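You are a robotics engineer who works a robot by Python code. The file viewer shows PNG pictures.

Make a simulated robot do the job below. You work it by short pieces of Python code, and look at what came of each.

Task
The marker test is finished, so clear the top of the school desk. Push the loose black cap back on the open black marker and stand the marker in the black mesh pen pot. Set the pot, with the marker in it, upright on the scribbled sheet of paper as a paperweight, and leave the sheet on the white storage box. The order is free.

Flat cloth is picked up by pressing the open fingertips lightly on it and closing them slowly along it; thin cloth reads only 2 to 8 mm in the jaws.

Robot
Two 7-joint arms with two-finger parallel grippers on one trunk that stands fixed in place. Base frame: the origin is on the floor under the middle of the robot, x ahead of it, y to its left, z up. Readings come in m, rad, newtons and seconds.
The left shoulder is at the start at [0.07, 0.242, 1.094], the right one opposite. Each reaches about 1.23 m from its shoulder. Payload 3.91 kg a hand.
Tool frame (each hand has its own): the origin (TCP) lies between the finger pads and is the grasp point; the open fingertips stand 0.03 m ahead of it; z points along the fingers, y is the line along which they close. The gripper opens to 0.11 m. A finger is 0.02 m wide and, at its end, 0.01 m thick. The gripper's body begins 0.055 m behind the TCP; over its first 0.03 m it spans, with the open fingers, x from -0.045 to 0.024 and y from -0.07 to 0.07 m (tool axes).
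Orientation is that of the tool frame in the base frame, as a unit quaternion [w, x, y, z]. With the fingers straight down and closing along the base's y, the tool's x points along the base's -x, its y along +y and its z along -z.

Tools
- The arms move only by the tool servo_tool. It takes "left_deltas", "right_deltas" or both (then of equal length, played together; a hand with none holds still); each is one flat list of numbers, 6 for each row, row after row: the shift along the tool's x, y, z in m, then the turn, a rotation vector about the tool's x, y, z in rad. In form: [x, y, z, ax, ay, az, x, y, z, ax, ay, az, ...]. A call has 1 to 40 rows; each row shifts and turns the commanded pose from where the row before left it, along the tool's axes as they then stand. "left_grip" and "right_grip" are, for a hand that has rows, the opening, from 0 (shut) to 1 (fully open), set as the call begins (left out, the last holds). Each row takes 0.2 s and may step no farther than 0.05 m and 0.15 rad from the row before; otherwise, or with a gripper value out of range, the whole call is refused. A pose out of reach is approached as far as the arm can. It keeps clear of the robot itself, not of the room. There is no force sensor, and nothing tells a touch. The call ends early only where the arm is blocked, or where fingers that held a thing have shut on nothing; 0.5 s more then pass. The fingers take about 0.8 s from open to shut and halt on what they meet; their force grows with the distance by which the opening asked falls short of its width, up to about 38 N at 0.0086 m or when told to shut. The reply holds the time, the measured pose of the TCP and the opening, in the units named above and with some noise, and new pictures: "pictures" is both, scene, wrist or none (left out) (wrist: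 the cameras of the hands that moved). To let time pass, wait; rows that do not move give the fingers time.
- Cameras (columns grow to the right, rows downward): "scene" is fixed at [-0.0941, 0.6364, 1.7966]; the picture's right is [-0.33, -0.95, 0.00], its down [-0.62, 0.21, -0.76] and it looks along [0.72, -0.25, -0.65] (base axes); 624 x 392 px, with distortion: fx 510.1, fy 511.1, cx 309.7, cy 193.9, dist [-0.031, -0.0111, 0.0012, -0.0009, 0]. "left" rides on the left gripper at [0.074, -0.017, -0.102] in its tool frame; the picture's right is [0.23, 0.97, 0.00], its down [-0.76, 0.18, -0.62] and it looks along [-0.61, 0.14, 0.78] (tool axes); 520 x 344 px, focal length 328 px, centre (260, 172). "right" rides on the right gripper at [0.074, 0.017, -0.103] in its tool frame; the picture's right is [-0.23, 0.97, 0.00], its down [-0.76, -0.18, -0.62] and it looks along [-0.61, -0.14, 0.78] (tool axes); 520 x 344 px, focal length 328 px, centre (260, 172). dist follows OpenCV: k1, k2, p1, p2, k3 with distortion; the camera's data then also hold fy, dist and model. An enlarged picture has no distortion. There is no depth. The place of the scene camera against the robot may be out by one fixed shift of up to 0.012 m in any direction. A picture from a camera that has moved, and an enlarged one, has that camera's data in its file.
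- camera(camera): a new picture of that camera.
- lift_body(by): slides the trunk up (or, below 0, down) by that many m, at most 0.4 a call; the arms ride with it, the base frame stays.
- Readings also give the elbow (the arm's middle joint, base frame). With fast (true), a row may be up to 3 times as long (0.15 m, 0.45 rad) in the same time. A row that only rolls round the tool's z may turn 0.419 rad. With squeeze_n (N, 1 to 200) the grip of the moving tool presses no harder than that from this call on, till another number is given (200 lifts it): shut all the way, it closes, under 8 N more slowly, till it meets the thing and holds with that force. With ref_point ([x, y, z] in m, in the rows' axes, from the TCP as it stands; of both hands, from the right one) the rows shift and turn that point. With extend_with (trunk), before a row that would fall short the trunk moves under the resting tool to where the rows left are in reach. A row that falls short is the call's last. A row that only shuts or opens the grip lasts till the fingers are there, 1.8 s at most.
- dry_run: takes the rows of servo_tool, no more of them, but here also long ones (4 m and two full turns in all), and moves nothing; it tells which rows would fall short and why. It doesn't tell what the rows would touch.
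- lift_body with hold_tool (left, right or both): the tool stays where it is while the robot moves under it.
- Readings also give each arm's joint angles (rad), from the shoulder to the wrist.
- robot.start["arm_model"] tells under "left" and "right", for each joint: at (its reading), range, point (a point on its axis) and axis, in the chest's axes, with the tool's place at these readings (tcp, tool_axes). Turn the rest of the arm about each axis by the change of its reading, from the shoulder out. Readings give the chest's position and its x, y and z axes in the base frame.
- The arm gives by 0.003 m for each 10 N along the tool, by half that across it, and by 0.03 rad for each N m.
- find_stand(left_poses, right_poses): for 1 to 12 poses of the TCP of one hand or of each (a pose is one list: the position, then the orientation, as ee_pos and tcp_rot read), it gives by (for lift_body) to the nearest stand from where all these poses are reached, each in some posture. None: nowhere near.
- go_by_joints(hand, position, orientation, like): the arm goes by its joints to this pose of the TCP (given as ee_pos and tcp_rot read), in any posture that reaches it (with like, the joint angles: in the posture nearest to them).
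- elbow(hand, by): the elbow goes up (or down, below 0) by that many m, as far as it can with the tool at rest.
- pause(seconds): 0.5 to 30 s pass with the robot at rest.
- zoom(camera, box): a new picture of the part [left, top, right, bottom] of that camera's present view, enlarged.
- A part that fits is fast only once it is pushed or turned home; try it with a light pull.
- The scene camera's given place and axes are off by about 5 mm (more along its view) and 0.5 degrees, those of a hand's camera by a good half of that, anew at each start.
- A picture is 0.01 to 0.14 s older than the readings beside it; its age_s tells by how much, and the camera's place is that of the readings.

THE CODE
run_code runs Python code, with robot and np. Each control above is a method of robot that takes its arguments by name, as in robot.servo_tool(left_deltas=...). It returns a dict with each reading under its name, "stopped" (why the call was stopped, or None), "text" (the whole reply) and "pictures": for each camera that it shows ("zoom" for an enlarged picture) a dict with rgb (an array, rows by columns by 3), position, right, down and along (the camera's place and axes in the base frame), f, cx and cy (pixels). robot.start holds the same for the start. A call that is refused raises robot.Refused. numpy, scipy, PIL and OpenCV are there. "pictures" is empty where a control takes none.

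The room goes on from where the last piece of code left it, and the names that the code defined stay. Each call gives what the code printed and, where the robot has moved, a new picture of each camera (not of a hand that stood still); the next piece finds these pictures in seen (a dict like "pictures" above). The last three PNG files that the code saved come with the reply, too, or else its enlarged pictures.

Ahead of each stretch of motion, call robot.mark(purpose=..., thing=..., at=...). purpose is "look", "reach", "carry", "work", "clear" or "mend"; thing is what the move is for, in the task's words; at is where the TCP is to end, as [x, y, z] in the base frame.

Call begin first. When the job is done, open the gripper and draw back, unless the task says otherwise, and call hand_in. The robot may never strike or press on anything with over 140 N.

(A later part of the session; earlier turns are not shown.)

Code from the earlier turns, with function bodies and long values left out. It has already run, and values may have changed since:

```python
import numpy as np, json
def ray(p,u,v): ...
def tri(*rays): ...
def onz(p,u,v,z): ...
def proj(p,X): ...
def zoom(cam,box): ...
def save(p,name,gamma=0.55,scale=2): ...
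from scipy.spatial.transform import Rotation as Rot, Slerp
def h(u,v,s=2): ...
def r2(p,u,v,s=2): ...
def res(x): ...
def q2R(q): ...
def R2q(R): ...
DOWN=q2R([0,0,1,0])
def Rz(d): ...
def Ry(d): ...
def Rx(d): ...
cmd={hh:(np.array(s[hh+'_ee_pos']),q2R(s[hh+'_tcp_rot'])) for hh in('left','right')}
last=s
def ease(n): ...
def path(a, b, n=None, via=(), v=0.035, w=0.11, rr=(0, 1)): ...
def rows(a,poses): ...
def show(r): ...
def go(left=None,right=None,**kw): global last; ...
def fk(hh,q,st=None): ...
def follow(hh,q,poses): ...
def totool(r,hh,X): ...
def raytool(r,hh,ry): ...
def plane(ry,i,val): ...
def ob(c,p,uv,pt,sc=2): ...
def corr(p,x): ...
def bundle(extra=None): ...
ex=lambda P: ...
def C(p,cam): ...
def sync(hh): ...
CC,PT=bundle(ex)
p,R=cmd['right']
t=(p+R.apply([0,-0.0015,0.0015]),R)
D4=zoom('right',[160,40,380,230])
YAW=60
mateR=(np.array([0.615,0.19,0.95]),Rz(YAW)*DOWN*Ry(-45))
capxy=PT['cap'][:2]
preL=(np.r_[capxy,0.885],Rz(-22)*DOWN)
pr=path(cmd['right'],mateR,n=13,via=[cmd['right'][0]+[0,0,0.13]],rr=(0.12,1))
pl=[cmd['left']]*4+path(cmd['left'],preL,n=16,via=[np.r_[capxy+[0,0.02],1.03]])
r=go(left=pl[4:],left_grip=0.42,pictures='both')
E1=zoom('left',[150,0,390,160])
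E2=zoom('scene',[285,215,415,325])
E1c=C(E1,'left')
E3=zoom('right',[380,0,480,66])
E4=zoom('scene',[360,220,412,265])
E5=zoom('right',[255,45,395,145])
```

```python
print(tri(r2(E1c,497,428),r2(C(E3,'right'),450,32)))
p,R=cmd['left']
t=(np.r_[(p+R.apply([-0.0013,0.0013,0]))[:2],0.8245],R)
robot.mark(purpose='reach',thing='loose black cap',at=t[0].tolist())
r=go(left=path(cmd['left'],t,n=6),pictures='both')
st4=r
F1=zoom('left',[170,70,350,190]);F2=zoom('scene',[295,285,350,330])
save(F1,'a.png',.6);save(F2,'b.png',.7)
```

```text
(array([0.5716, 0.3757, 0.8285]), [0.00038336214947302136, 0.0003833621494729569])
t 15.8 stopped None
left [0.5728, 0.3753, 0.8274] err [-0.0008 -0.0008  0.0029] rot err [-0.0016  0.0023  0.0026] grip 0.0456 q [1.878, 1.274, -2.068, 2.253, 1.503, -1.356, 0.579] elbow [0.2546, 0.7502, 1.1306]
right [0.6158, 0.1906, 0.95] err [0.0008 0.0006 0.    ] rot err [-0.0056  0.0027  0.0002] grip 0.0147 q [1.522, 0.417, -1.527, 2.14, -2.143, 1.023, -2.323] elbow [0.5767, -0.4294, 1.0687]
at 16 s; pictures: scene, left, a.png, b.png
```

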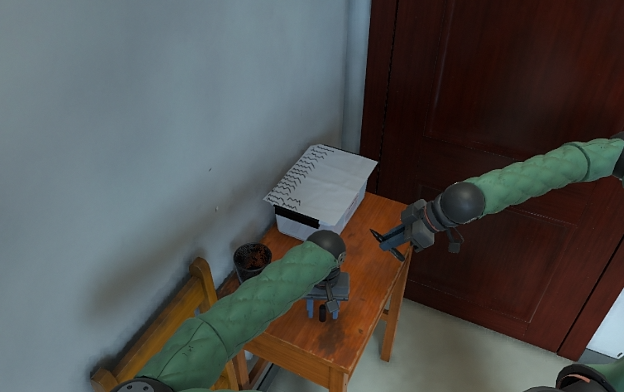

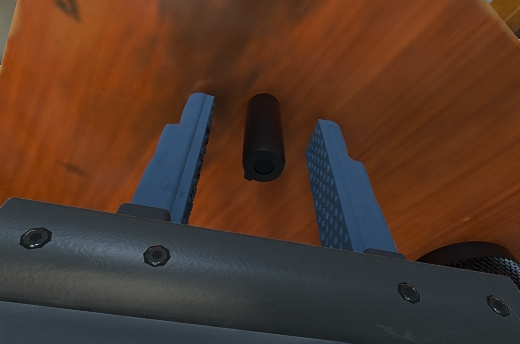

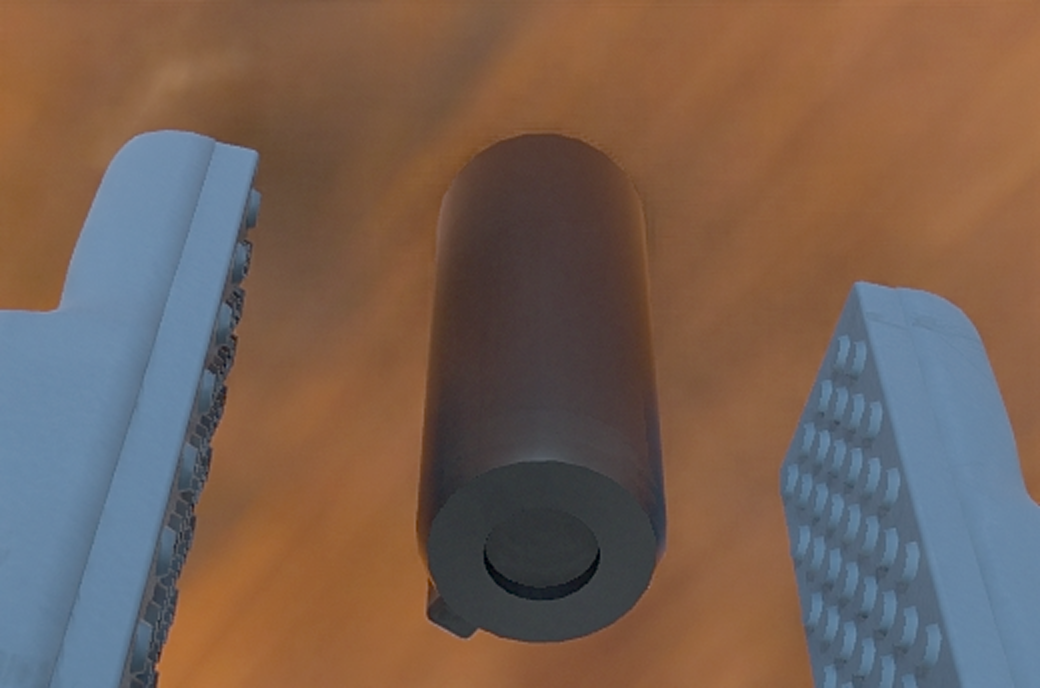

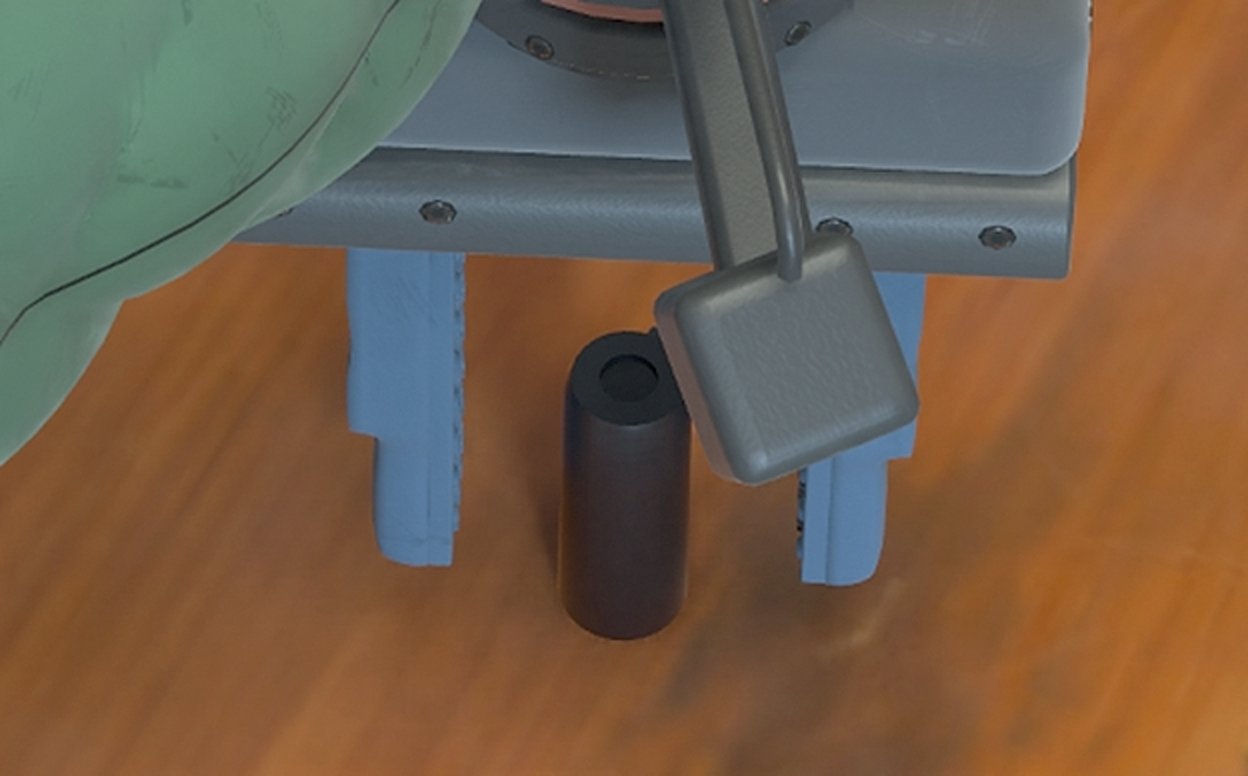

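```python
F1c=C(F1,'left')
for z in (0.825,0.827,0.829): print(z,totool(last,'left',onz(F1c,*h(542,553),z)))
print(tri(r2(F1c,542,553),r2(E1c,497,428)))
r=go(left=[cmd['left']],left_grip=0,pictures='both')
st5=r
F3=zoom('left',[170,70,350,190]);F4=zoom('scene',[295,285,350,330])
save(F3,'a.png',.6);save(F4,'b.png',.7)
```

```text
0.825 [-0.0025  0.0013  0.0024]
0.827 [-0.0011  0.0009  0.0004]
0.829 [ 0.0004  0.0006 -0.0016]
(array([0.5704, 0.3761, 0.8319]), [0.00016751694724995964, 0.00016751694724997937])
t 16.9 stopped None
left [0.5725, 0.375, 0.8263] err [-0.0011 -0.0011  0.0018] rot err [0.0027 0.0035 0.0002] grip 0.0172 q [1.876, 1.274, -2.066, 2.25, 1.508, -1.356, 0.576] elbow [0.2546, 0.7502, 1.1306]
right [0.6158, 0.1906, 0.95] err [0.0008 0.0006 0.    ] rot err [-0.0056  0.0027  0.0002] grip 0.0147 q [1.522, 0.417, -1.527, 2.14, -2.143, 1.023, -2.323] elbow [0.5767, -0.4294, 1.0687]
at 17 s; pictures: scene, left, a.png, b.png
```

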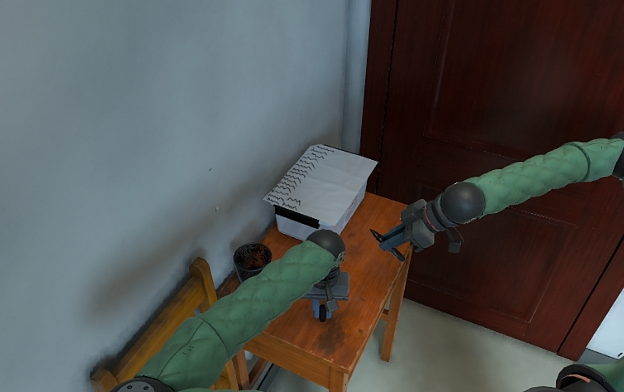

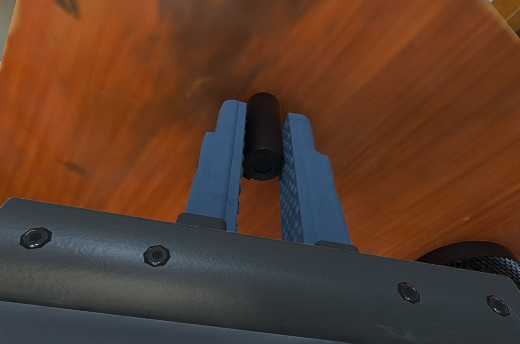

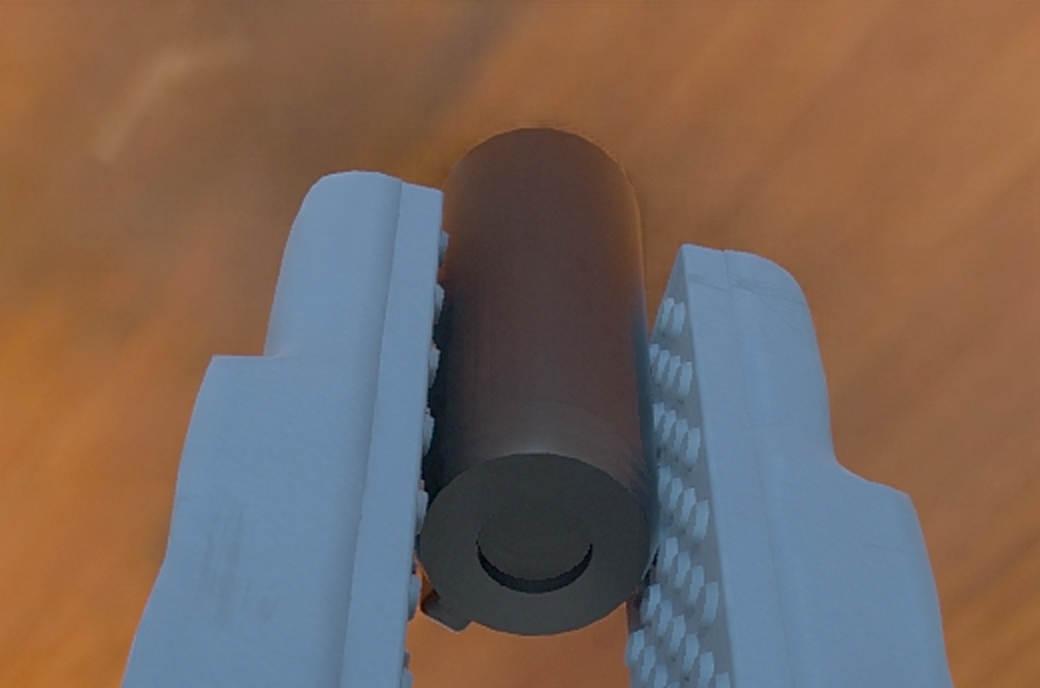

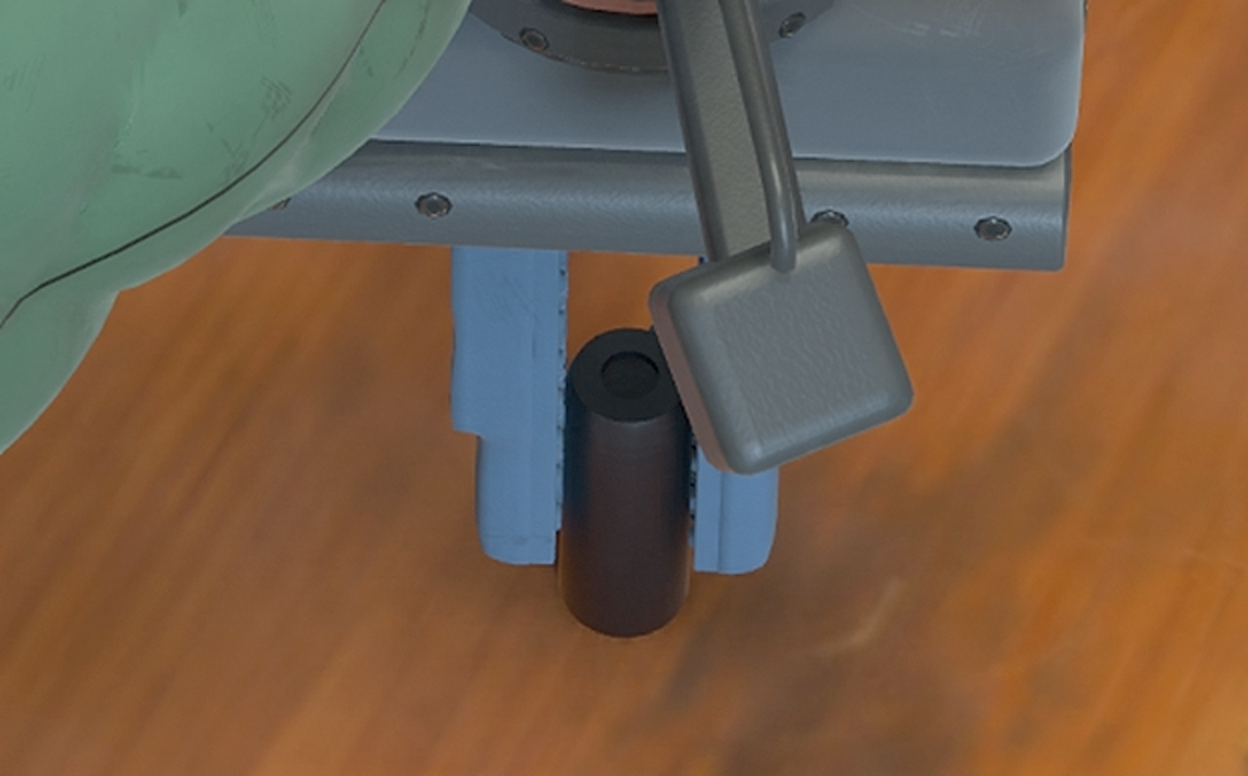

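```python
def pose(st,hh): return np.array(st[hh+'_ee_pos']),q2R(st[hh+'_tcp_rot'])
pR,RR=pose(last,'right')
tipW=pR+RR.apply([-0.055,0,0.0245]); d=RR.apply([-1,0,0])
RL=RR*Ry(90)
print(RL.as_matrix().T,d,tipW)
pm=(tipW+d*(0.047+0.012),RL)
pl=path(cmd['left'],pm,n=19,via=[cmd['left'][0]+[0,0,0.16],pm[0]+d*0.08],rr=(0.07,0.97))
print(robot.dry_run(left_deltas=rows(cmd['left'],pl))['text'])
QL=follow('left',last['left_joint angles'],pl)
print(QL[-1],max(fk('left',q)[2][5][:2].sum() for q in QL))
print('min mouth-tip',min(np.linalg.norm(p+R.apply([0,0,0.047])-tipW) for p,R in pl))
print(np.abs(np.linalg.norm(np.reshape(rows(cmd['left'],pl),(-1,2,3)),axis=2)).max(0))
```

```text
[[-0.3477 -0.6135  0.709 ]
 [-0.8679  0.4967  0.0041]
 [-0.3547 -0.6139 -0.7052]] [0.3547 0.6139 0.7052] [0.6438 0.2394 0.9714]
every row is in reach
[ 1.9664  1.0751 -1.9709  1.8573  2.5264 -1.3509  1.6573] 1.144795730196385
min mouth-tip 0.012000000000000025
[0.023  0.1406]
at 17 s; pictures: scene
```

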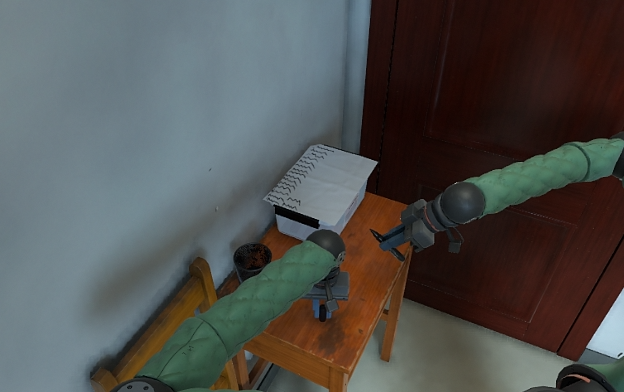

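```python
robot.mark(purpose='carry',thing='loose black cap',at=pm[0].tolist())
r=go(left=pl,pictures='both')
st6=r
G1=zoom('left',[170,10,370,190]);G2=zoom('scene',[345,200,412,265]);G3=zoom('right',[160,40,380,230])
save(G1,'a.png',.55);save(G2,'b.png',.6);save(G3,'c.png',.6)
```

```text
t 21.2 stopped None
left [0.6632, 0.2735, 1.0155] err [-0.0016 -0.0021  0.0025] rot err [-0.0032  0.0005  0.001 ] grip 0.0171 q [1.986, 1.082, -1.97, 1.892, 2.524, -1.34, 1.681] elbow [0.3339, 0.7039, 1.1965]
right [0.6159, 0.1905, 0.9499] err [ 0.0009  0.0005 -0.0001] rot err [-0.0056  0.0027  0.0002] grip 0.0147 q [1.52, 0.415, -1.529, 2.142, -2.149, 1.023, -2.321] elbow [0.5813, -0.4287, 1.0665]
at 21 s; pictures: scene, left, a.png, b.png, c.png
```

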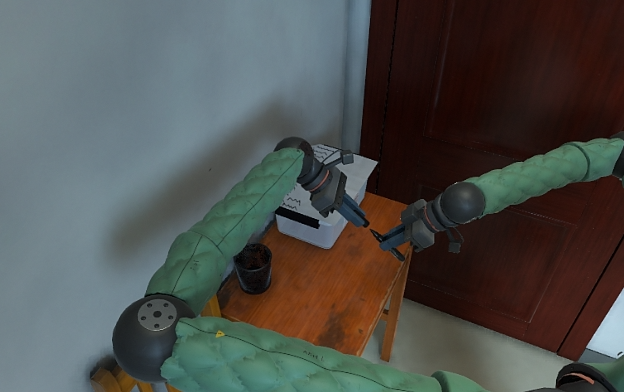

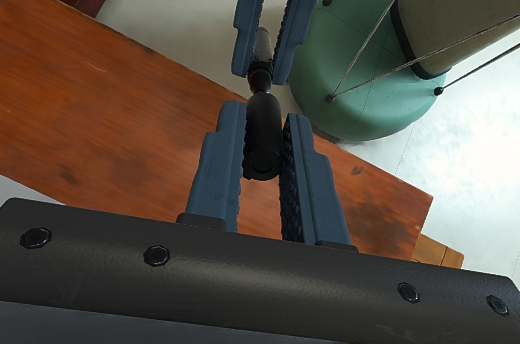

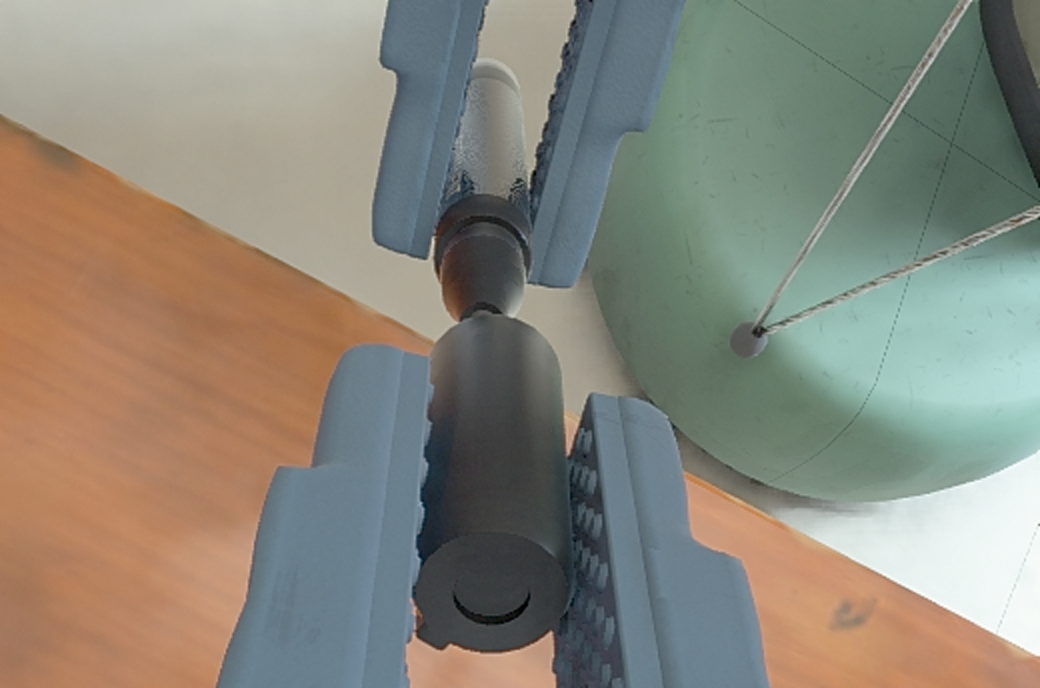

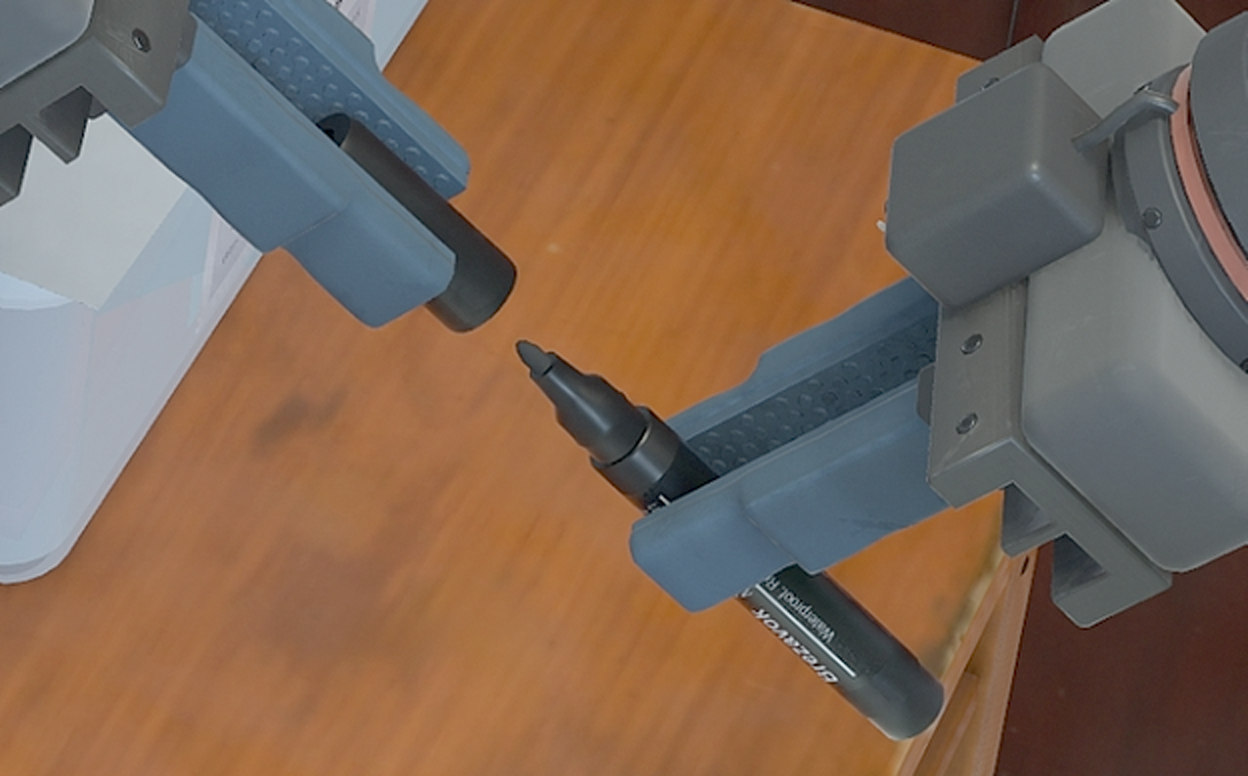

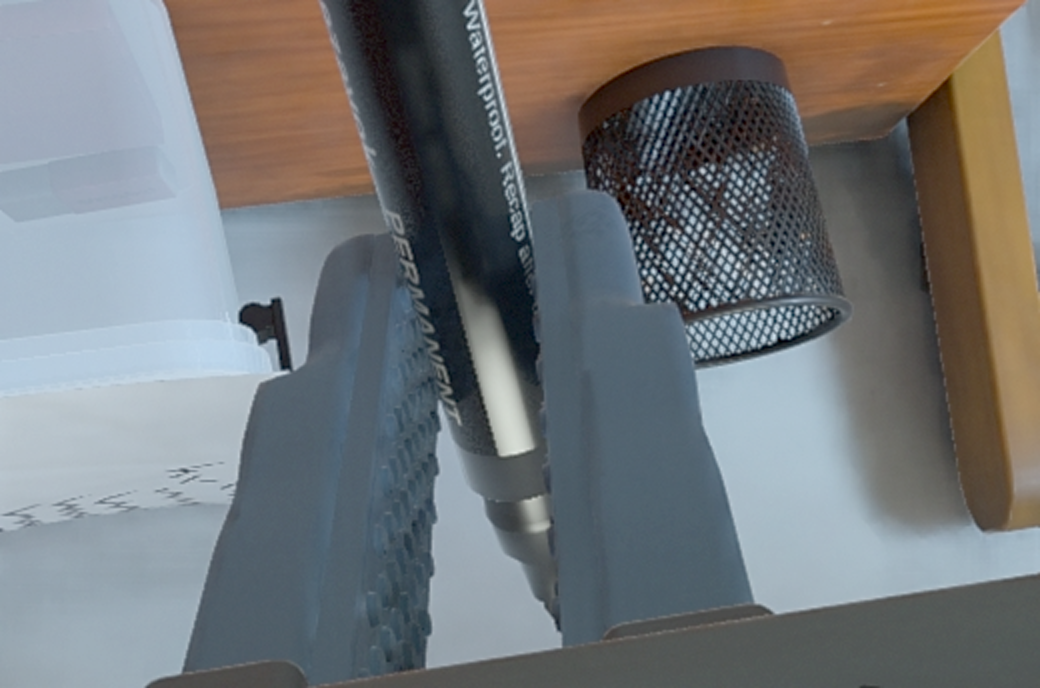

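```python
H1=zoom('left',[215,20,310,110]);H2=zoom('scene',[352,205,408,265]);H3=zoom('left',[215,85,310,185])
save(H1,'a.png',.55,3);save(H2,'b.png',.6,3);save(H3,'c.png',.55,3)
print(H1['f'],H2['f'],H3['f'])
```

```text
1255.0 3299.5 1129.5
at 21 s; pictures: a.png, b.png, c.png
```

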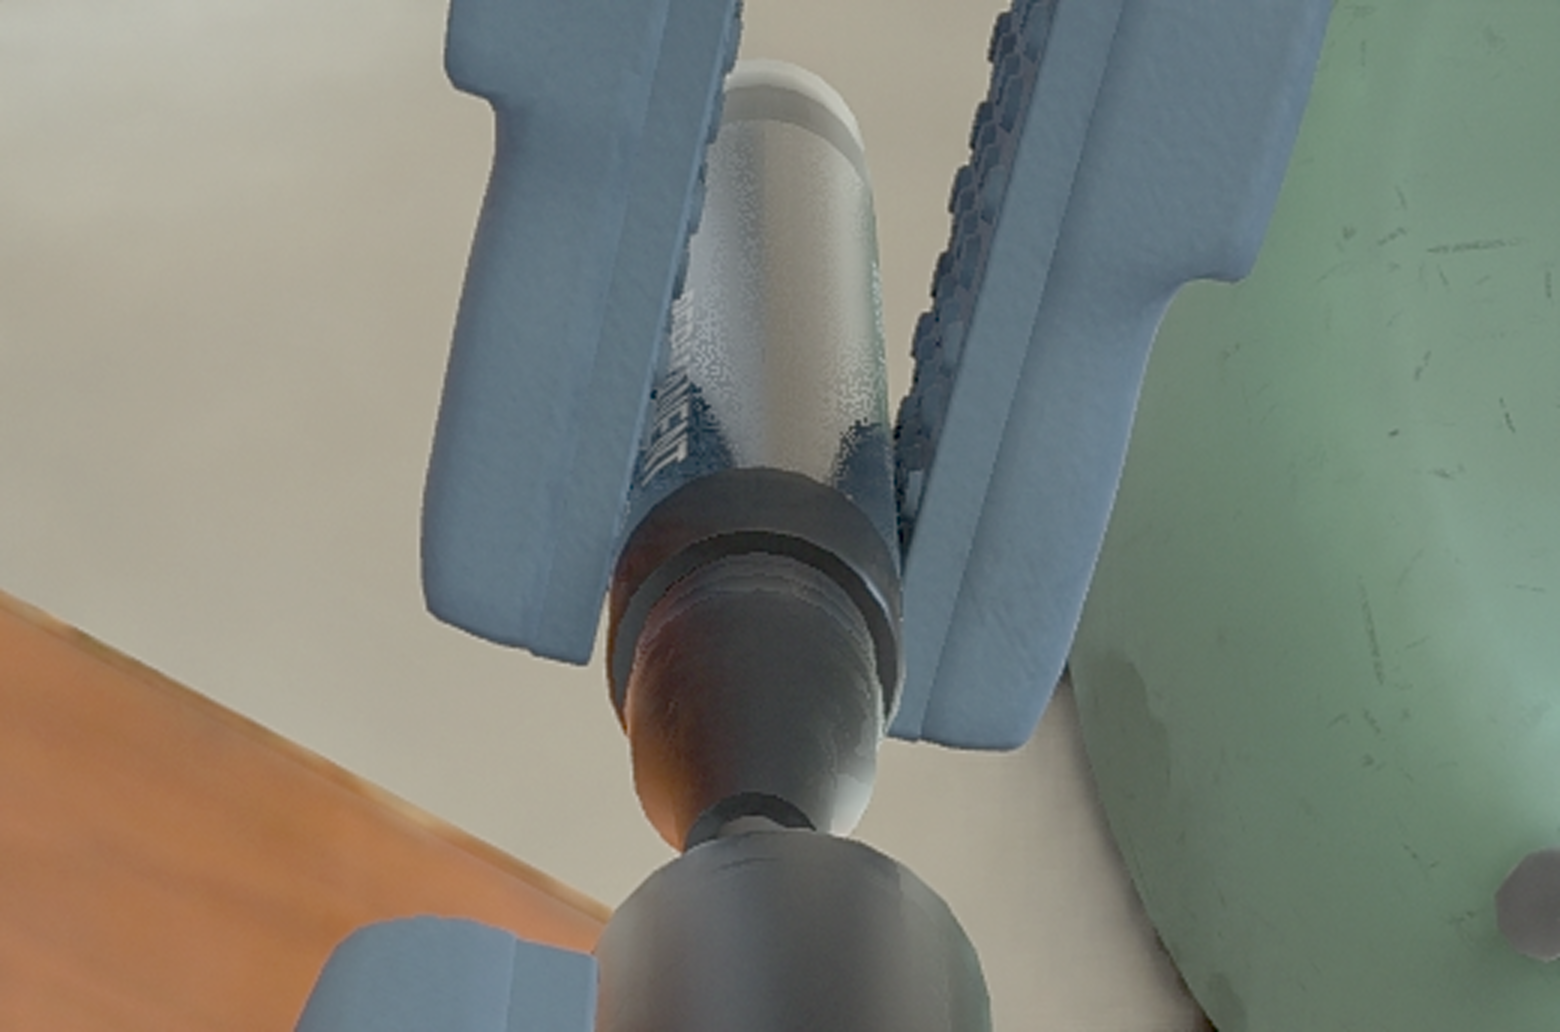

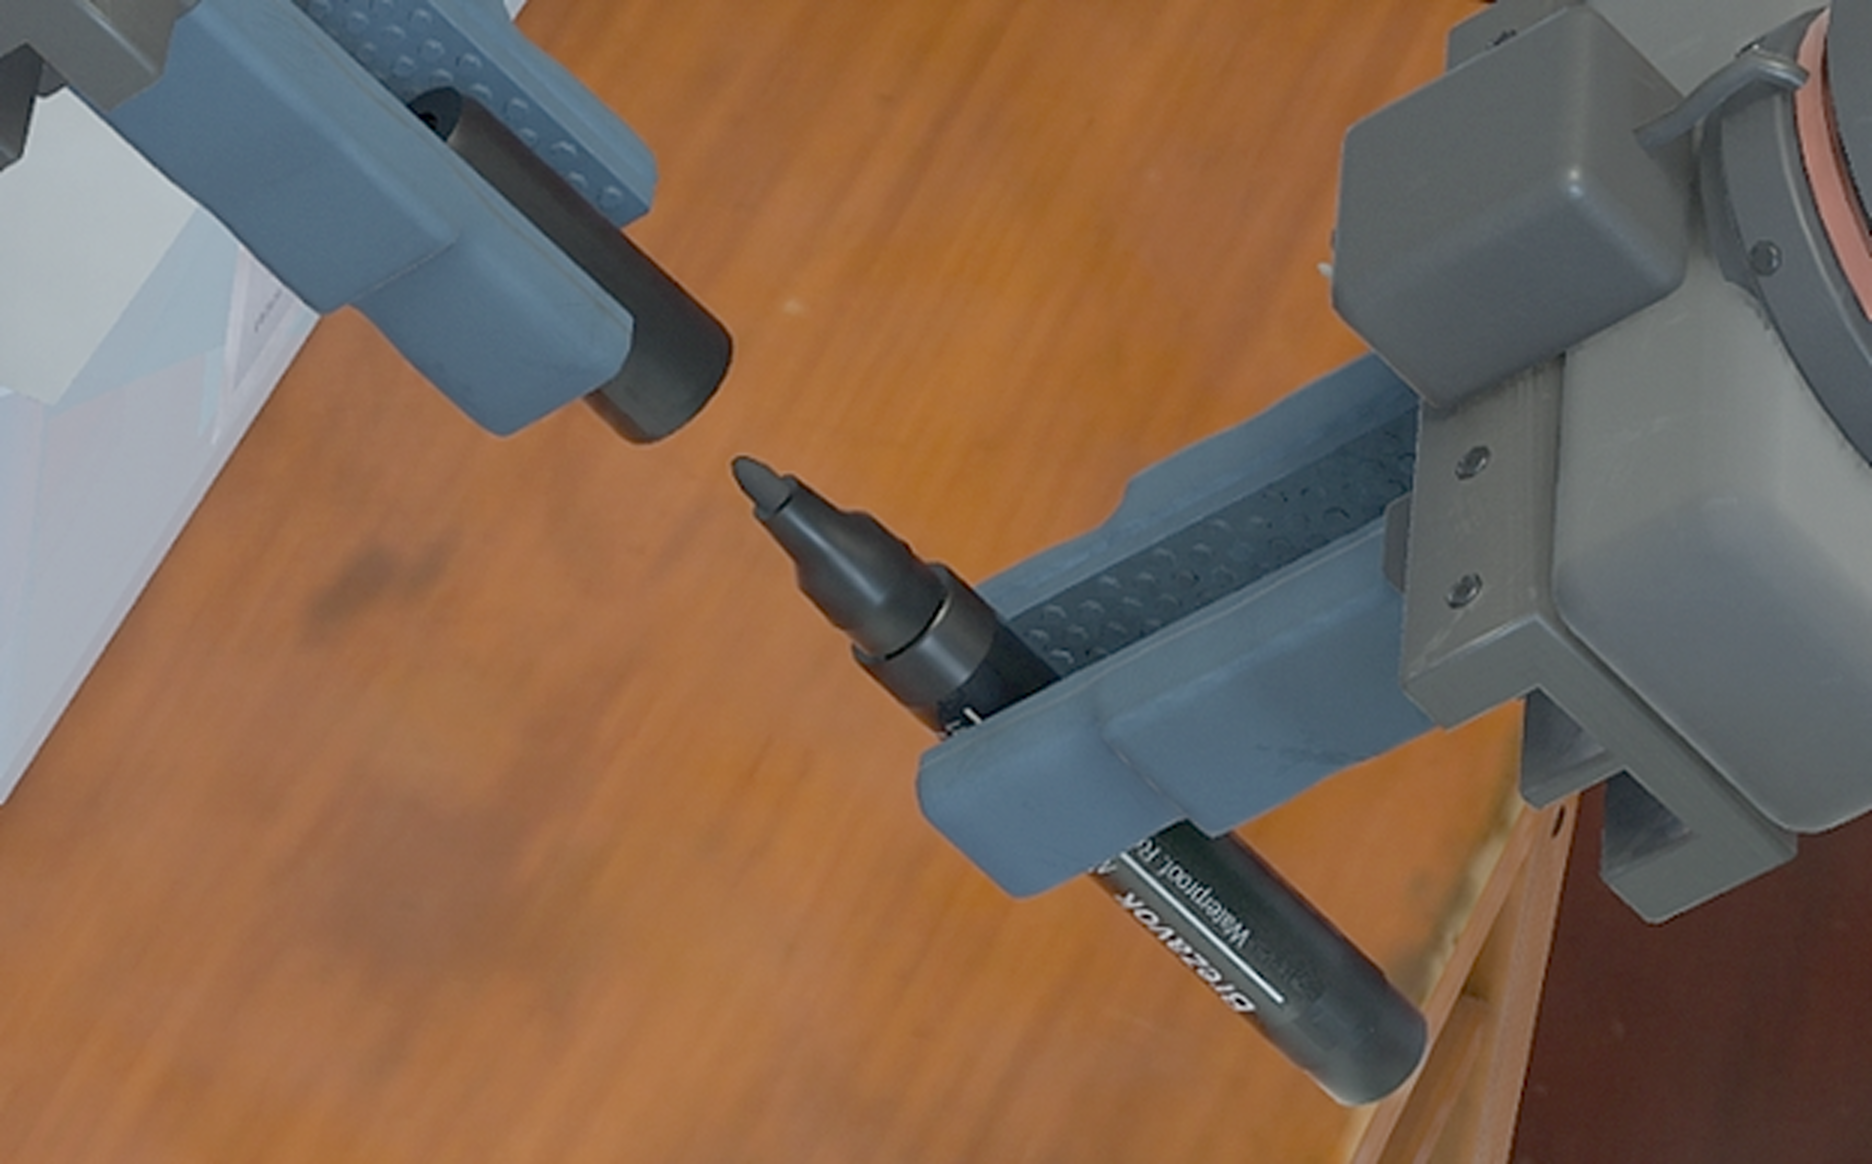

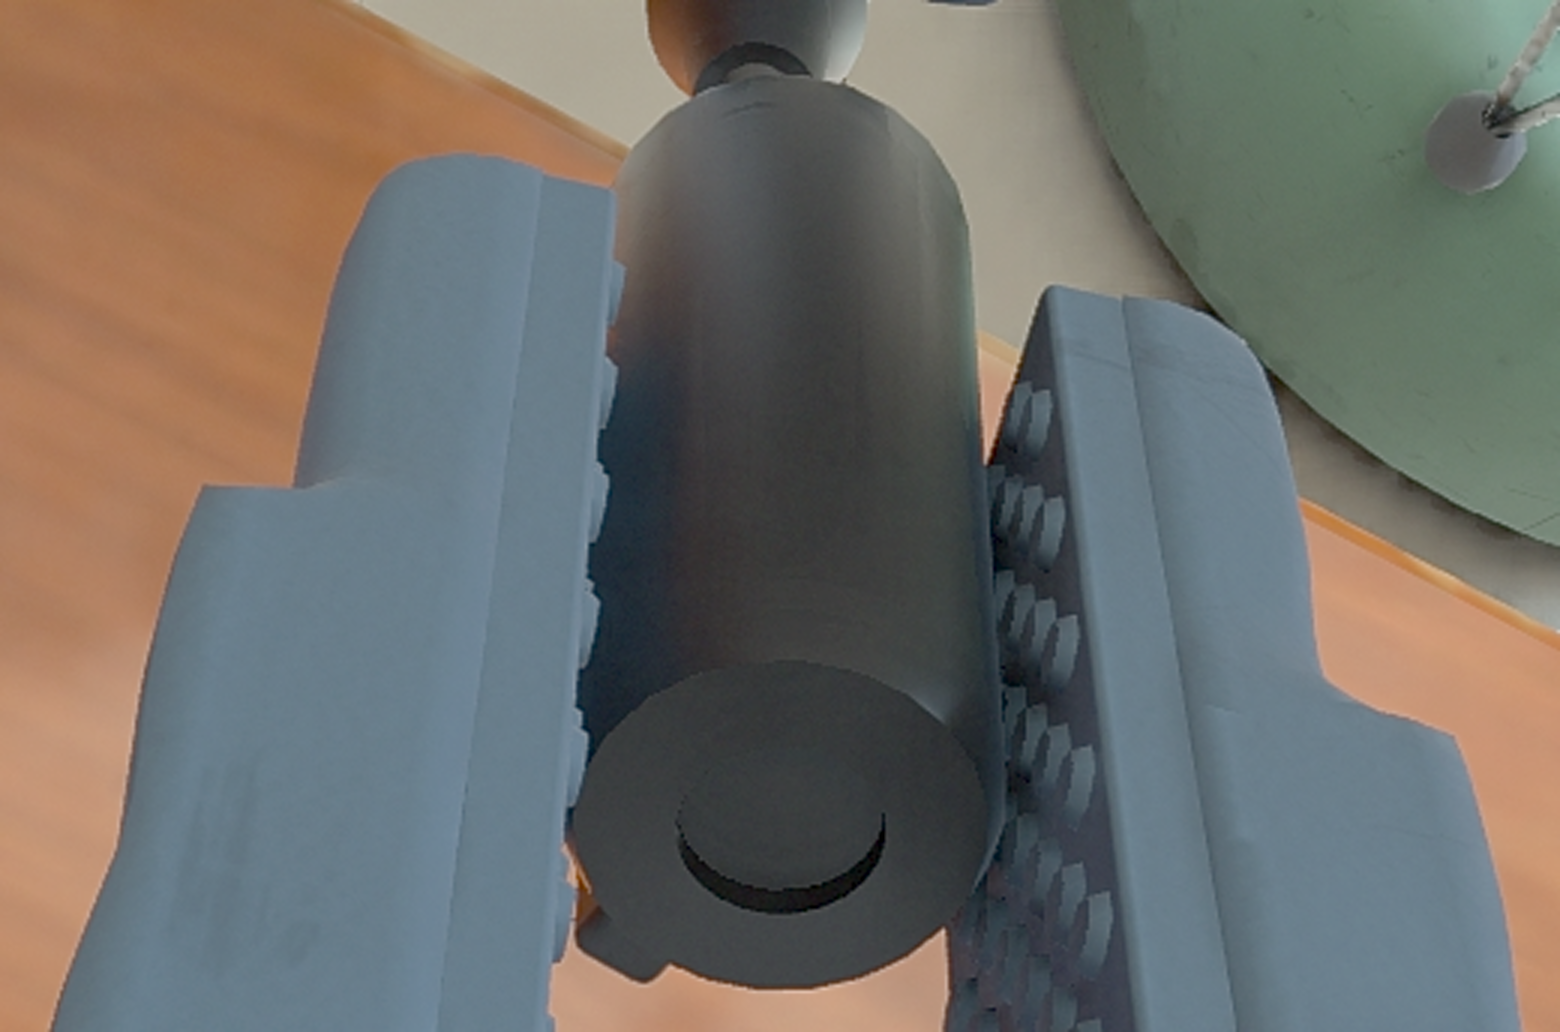

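```python
def tr(st,p,cam,uv,sc=3): return raytool(st,'left',r2(C(p,cam),*uv,sc))
def pl_(a,b):
    n=np.cross(a[1],b[1]);n/=np.linalg.norm(n);return n,n@a[0]
def at_z(P1,P2,z): return np.linalg.solve([P1[0],P2[0],[0,0,1]],[P1[1],P2[1],z])
mL=pl_(tr(st6,H1,'left',(777,145)),tr(st6,H1,'left',(753,760)));mS=pl_(tr(st6,H2,'scene',(736,459)),tr(st6,H2,'scene',(1339,1019)))
cL=pl_(tr(st6,H3,'left',(788,240)),tr(st6,H3,'left',(780,824)));cS=pl_(tr(st6,H2,'scene',(672,378.5)),tr(st6,H2,'scene',(672-220,378.5-195)))
for z in(0,0.047,0.06,0.09,0.15): print(z,'marker',at_z(mL,mS,z),'cap',at_z(cL,cS,z))
def hit(ry,P): return ry[0]+ry[1]*(P[1]-P[0]@ry[0])/(P[0]@ry[1])
print('tip',hit(tr(st6,H2,'scene',(736,459)),mL),'shoulder',hit(tr(st6,H2,'scene',(899,611)),mL),'mouth',hit(tr(st6,H2,'scene',(672,378.5)),cL))
print('shoulder tri',tri(tr(st6,H2,'scene',(899,611)),tr(st6,H1,'left',(756,668))),'mouth tri',tri(tr(st6,H2,'scene',(672,378.5)),tr(st6,H3,'left',(788,240))))
print('kin',totool(st6,'left',tipW))
# sub-pixel edges in the scene view
def edge(p,a,b,sc=3,w=4,n=20):
    im=p['rgb'].astype(float).sum(2);a=np.array(h(*a,sc));b=np.array(h(*b,sc));t=(b-a)/np.linalg.norm(b-a);nn=np.array([-t[1],t[0]])
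    from scipy.ndimage import map_coordinates,gaussian_filter1d
    out=[];ss=np.linspace(-w,w,81)
    for k in np.linspace(0,1,n):
        c=a+(b-a)*k;q=c+ss[:,None]*nn;v=map_coordinates(im,[q[:,1],q[:,0]],order=3);gd=np.abs(gaussian_filter1d(v,6,order=1));out.append(c+ss[np.argmax(gd)]*nn)
    out=(np.array(out)+.5)*sc-.5;return np.polyfit(out[:,0],out[:,1],1),out
for a,b in [((510,135),(715,318)),((590,404),(620,431)),((1220,838),(1380,970)),((1105,890),(1290,1063))]:
    print(edge(H2,a,b)[0])
```

```text
0 marker [-0.0016  0.0003  0.    ] cap [0.0007 0.002  0.    ]
0.047 marker [-0.0012  0.0008  0.047 ] cap [0.002  0.0022 0.047 ]
0.06 marker [-0.0011  0.001   0.06  ] cap [0.0024 0.0022 0.06  ]
0.09 marker [-0.0009  0.0014  0.09  ] cap [0.0032 0.0024 0.09  ]
0.15 marker [-0.0005  0.0021  0.15  ] cap [0.0049 0.0026 0.15  ]
tip [-0.0012  0.001   0.0589] shoulder [-0.001   0.0013  0.0887] mouth [0.0019 0.0022 0.0439]
shoulder tri (array([-0.001 ,  0.0013,  0.0887]), [1.5008377817459278e-07, 1.5008377822165364e-07]) mouth tri (array([0.0022, 0.0021, 0.044 ]), [0.00034789750757836015, 0.0003478975075784882])
kin [-0.0036 -0.0005  0.0589]
[   0.9131 -335.7758]
[   0.9641 -162.0155]
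[   0.8884 -259.8004]
[   0.9364 -151.5315]
at 21 s; pictures: none, as the robot has not moved
```

```python
p,R=cmd['left']
Rn=R*Rot.from_rotvec([-0.006,0,0])
m0=p+R.apply([0,0,0.046])
m1=m0+R.apply([-0.0031,-0.0011,0.024])
t=(m1-Rn.apply([0,0,0.046]),Rn)
robot.mark(purpose='work',thing='push the black cap on the marker',at=(t[0]+Rn.apply([0,0,0.021])).tolist())
r=go(left=path(cmd['left'],t,n=5,via=[t[0]-Rn.apply([0,0,0.016])]),pictures='both')
st7=r
def looks():
    a=zoom('left',[215,20,310,125]);b=zoom('scene',[352,212,408,265])
    save(a,'a.png',.55,3);save(b,'b.png',.6,3);return a,b
I1,I2=looks()
```

```text
t 22.5 stopped None
left [0.6564, 0.2589, 0.996] err [-0.0021 -0.0032  0.0021] rot err [ 0.0012 -0.0004  0.0004] grip 0.0171 q [1.96, 1.075, -1.972, 1.916, 2.505, -1.3, 1.686] elbow [0.3425, 0.7, 1.1889]
right [0.6158, 0.1907, 0.95] err [0.0008 0.0007 0.    ] rot err [-0.0056  0.0027  0.0002] grip 0.0147 q [1.52, 0.415, -1.529, 2.142, -2.149, 1.023, -2.32] elbow [0.5813, -0.4287, 1.0665]
at 23 s; pictures: scene, left, a.png, b.png
```

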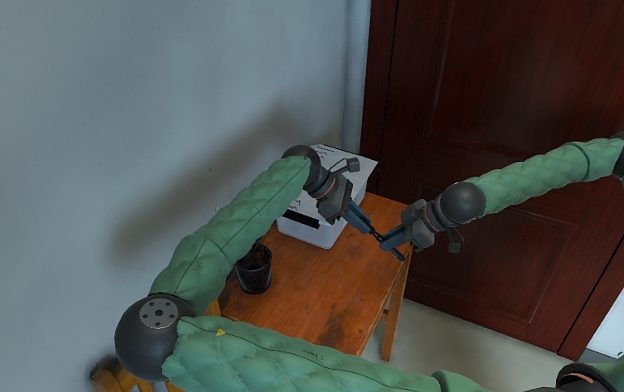

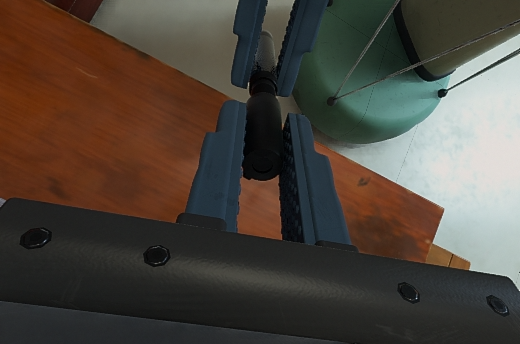

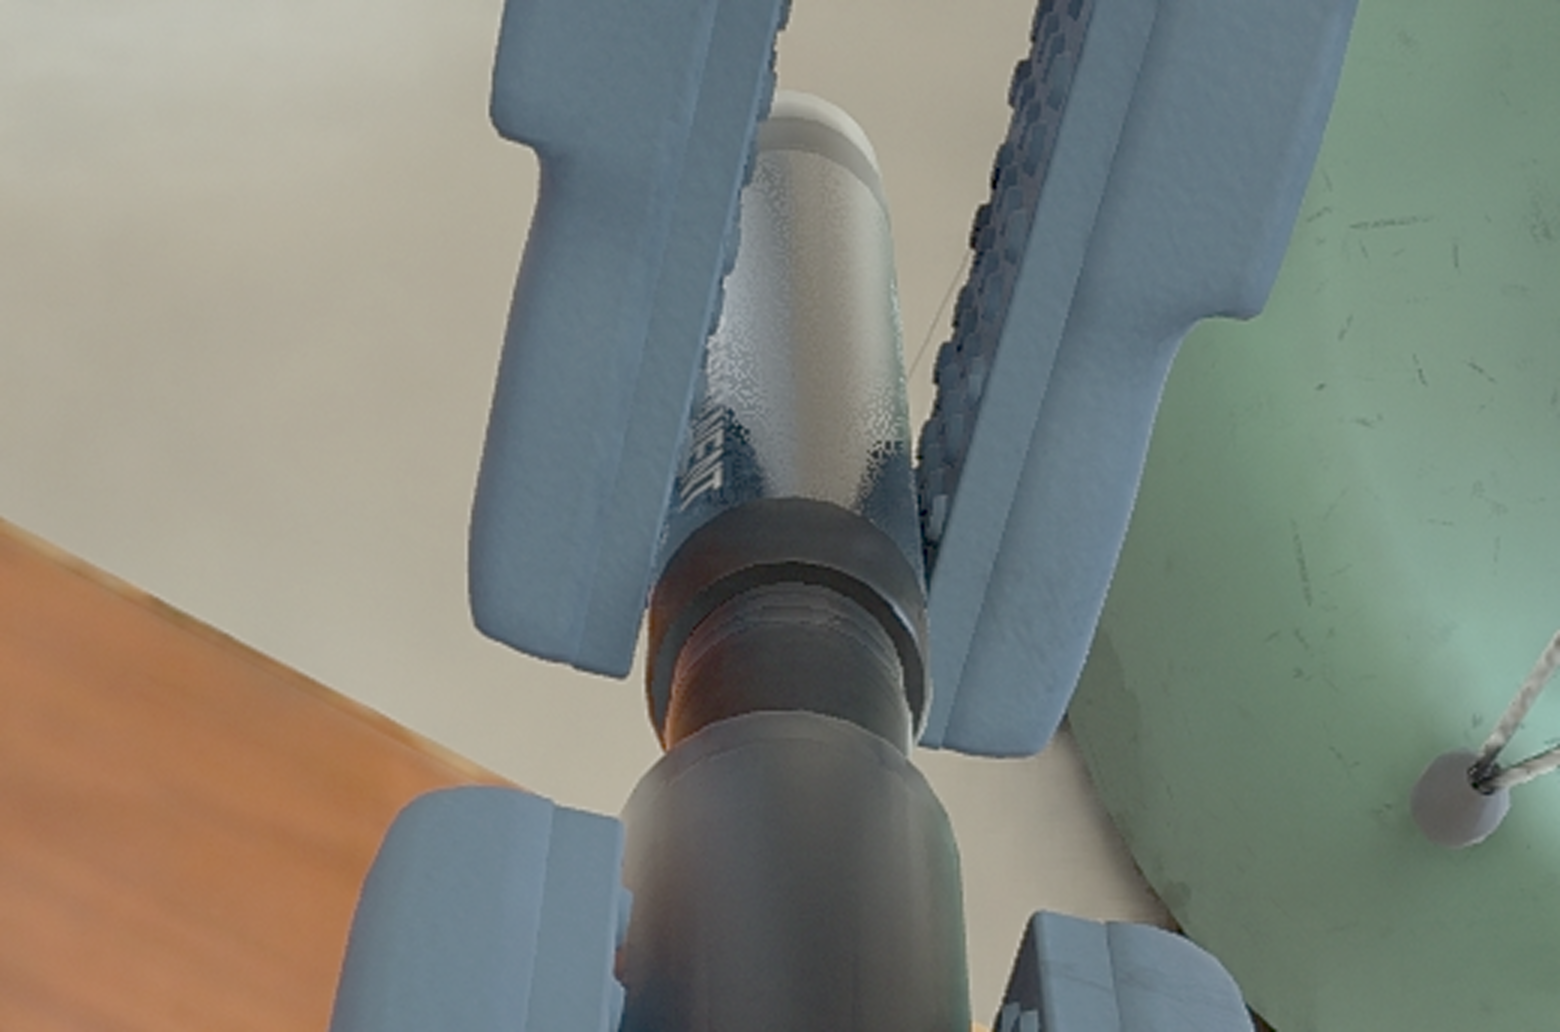

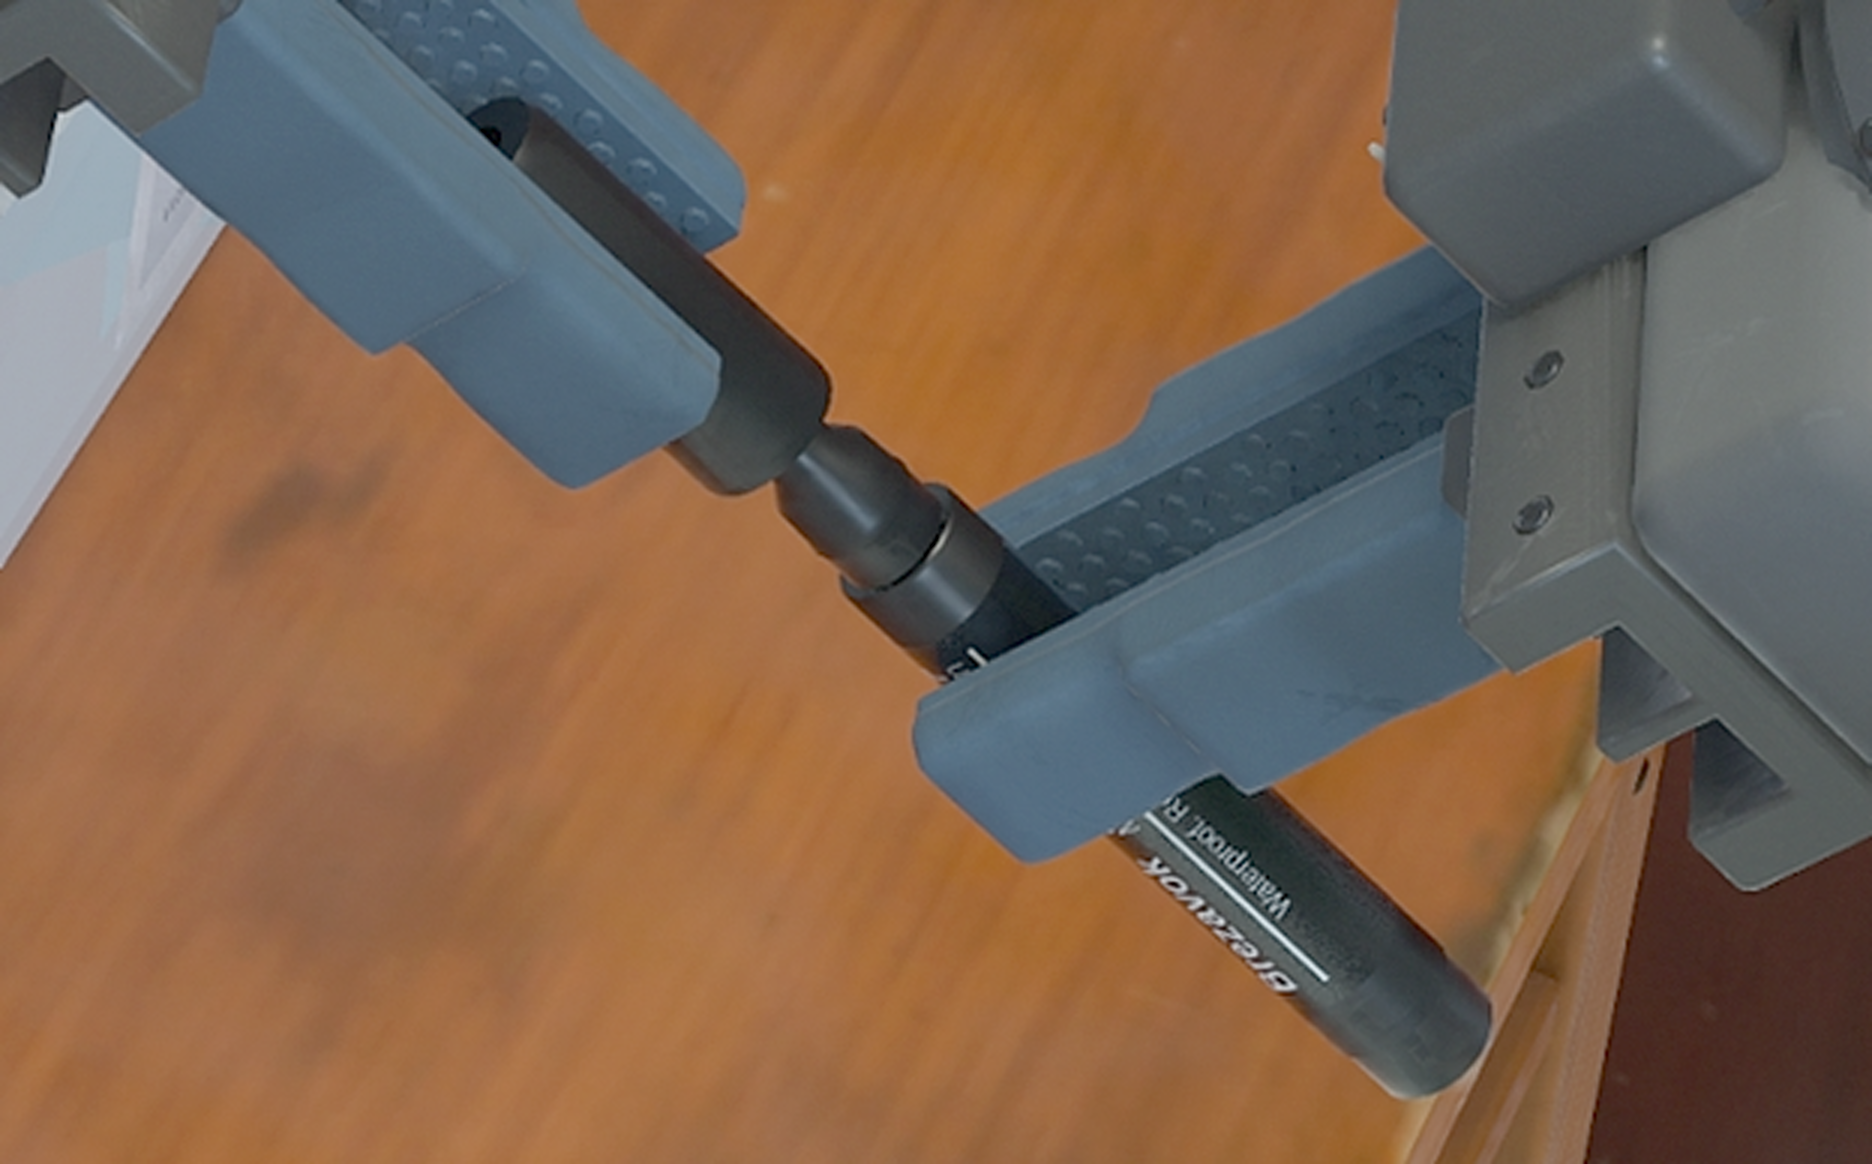

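```python
mL=pl_(tr(st7,I1,'left',(801,170)),tr(st7,I1,'left',(789,690)));mS=pl_(tr(st7,I2,'scene',(894,538)),tr(st7,I2,'scene',(1392,999)))
cS=pl_(tr(st7,I2,'scene',(762,423)),tr(st7,I2,'scene',(762-220,423-203)))
for z in(0,0.047,0.06,0.09): print(z,'marker',at_z(mL,mS,z),'cap',at_z(cL,cS,z))
print('shoulder',hit(tr(st7,I2,'scene',(894,538)),mL),'mouth',hit(tr(st7,I2,'scene',(762,423)),cL))
ee=[edge(I2,a,b) for a,b in [((580,150),(810,355)),((668,452),(700,482)),((1275,797),(1435,940)),((1135,862),(1335,1045))]]
for e_ in ee: print(e_[0],e_[1].mean(0))
up=np.r_[ee[2][1],edge(I2,(952,489),(972,508),n=5)[1]];lo=np.r_[ee[3][1],edge(I2,(850,601),(930,674))[1]]
pu=np.polyfit(*up.T,1);plo=np.polyfit(*lo.T,1);print(pu,plo)
print('upper gap',np.polyval(pu,800)-np.polyval(ee[0][0],800),'lower gap',np.polyval(ee[1][0],685)-np.polyval(plo,685),'px/mm',I2['f']*3/1170*1.36)
```

```text
0 marker [-0.0007 -0.0002  0.    ] cap [0.0001 0.0021 0.    ]
0.047 marker [-0.0002  0.0004  0.047 ] cap [0.0006 0.0025 0.047 ]
0.06 marker [-0.0001  0.0005  0.06  ] cap [0.0007 0.0026 0.06  ]
0.09 marker [0.0002 0.0008 0.09  ] cap [0.001  0.0029 0.09  ]
shoulder [-0.      0.0006  0.0652] mouth [0.0006 0.0025 0.0432]
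[   0.9057 -381.0582] [697.0061 250.2493]
[   0.9281 -167.1581] [683.6614 467.3611]
[   0.9353 -403.1561] [1357.1291  866.1178]
[   0.9365 -208.891 ] [1237.8352  950.4014]
[   0.9286 -394.0474] [   0.9008 -164.2801]
upper gap 5.281837165781269 lower gap 15.832202147052215 px/mm 13.036471794871796
at 23 s; pictures: none, as the robot has not moved
```

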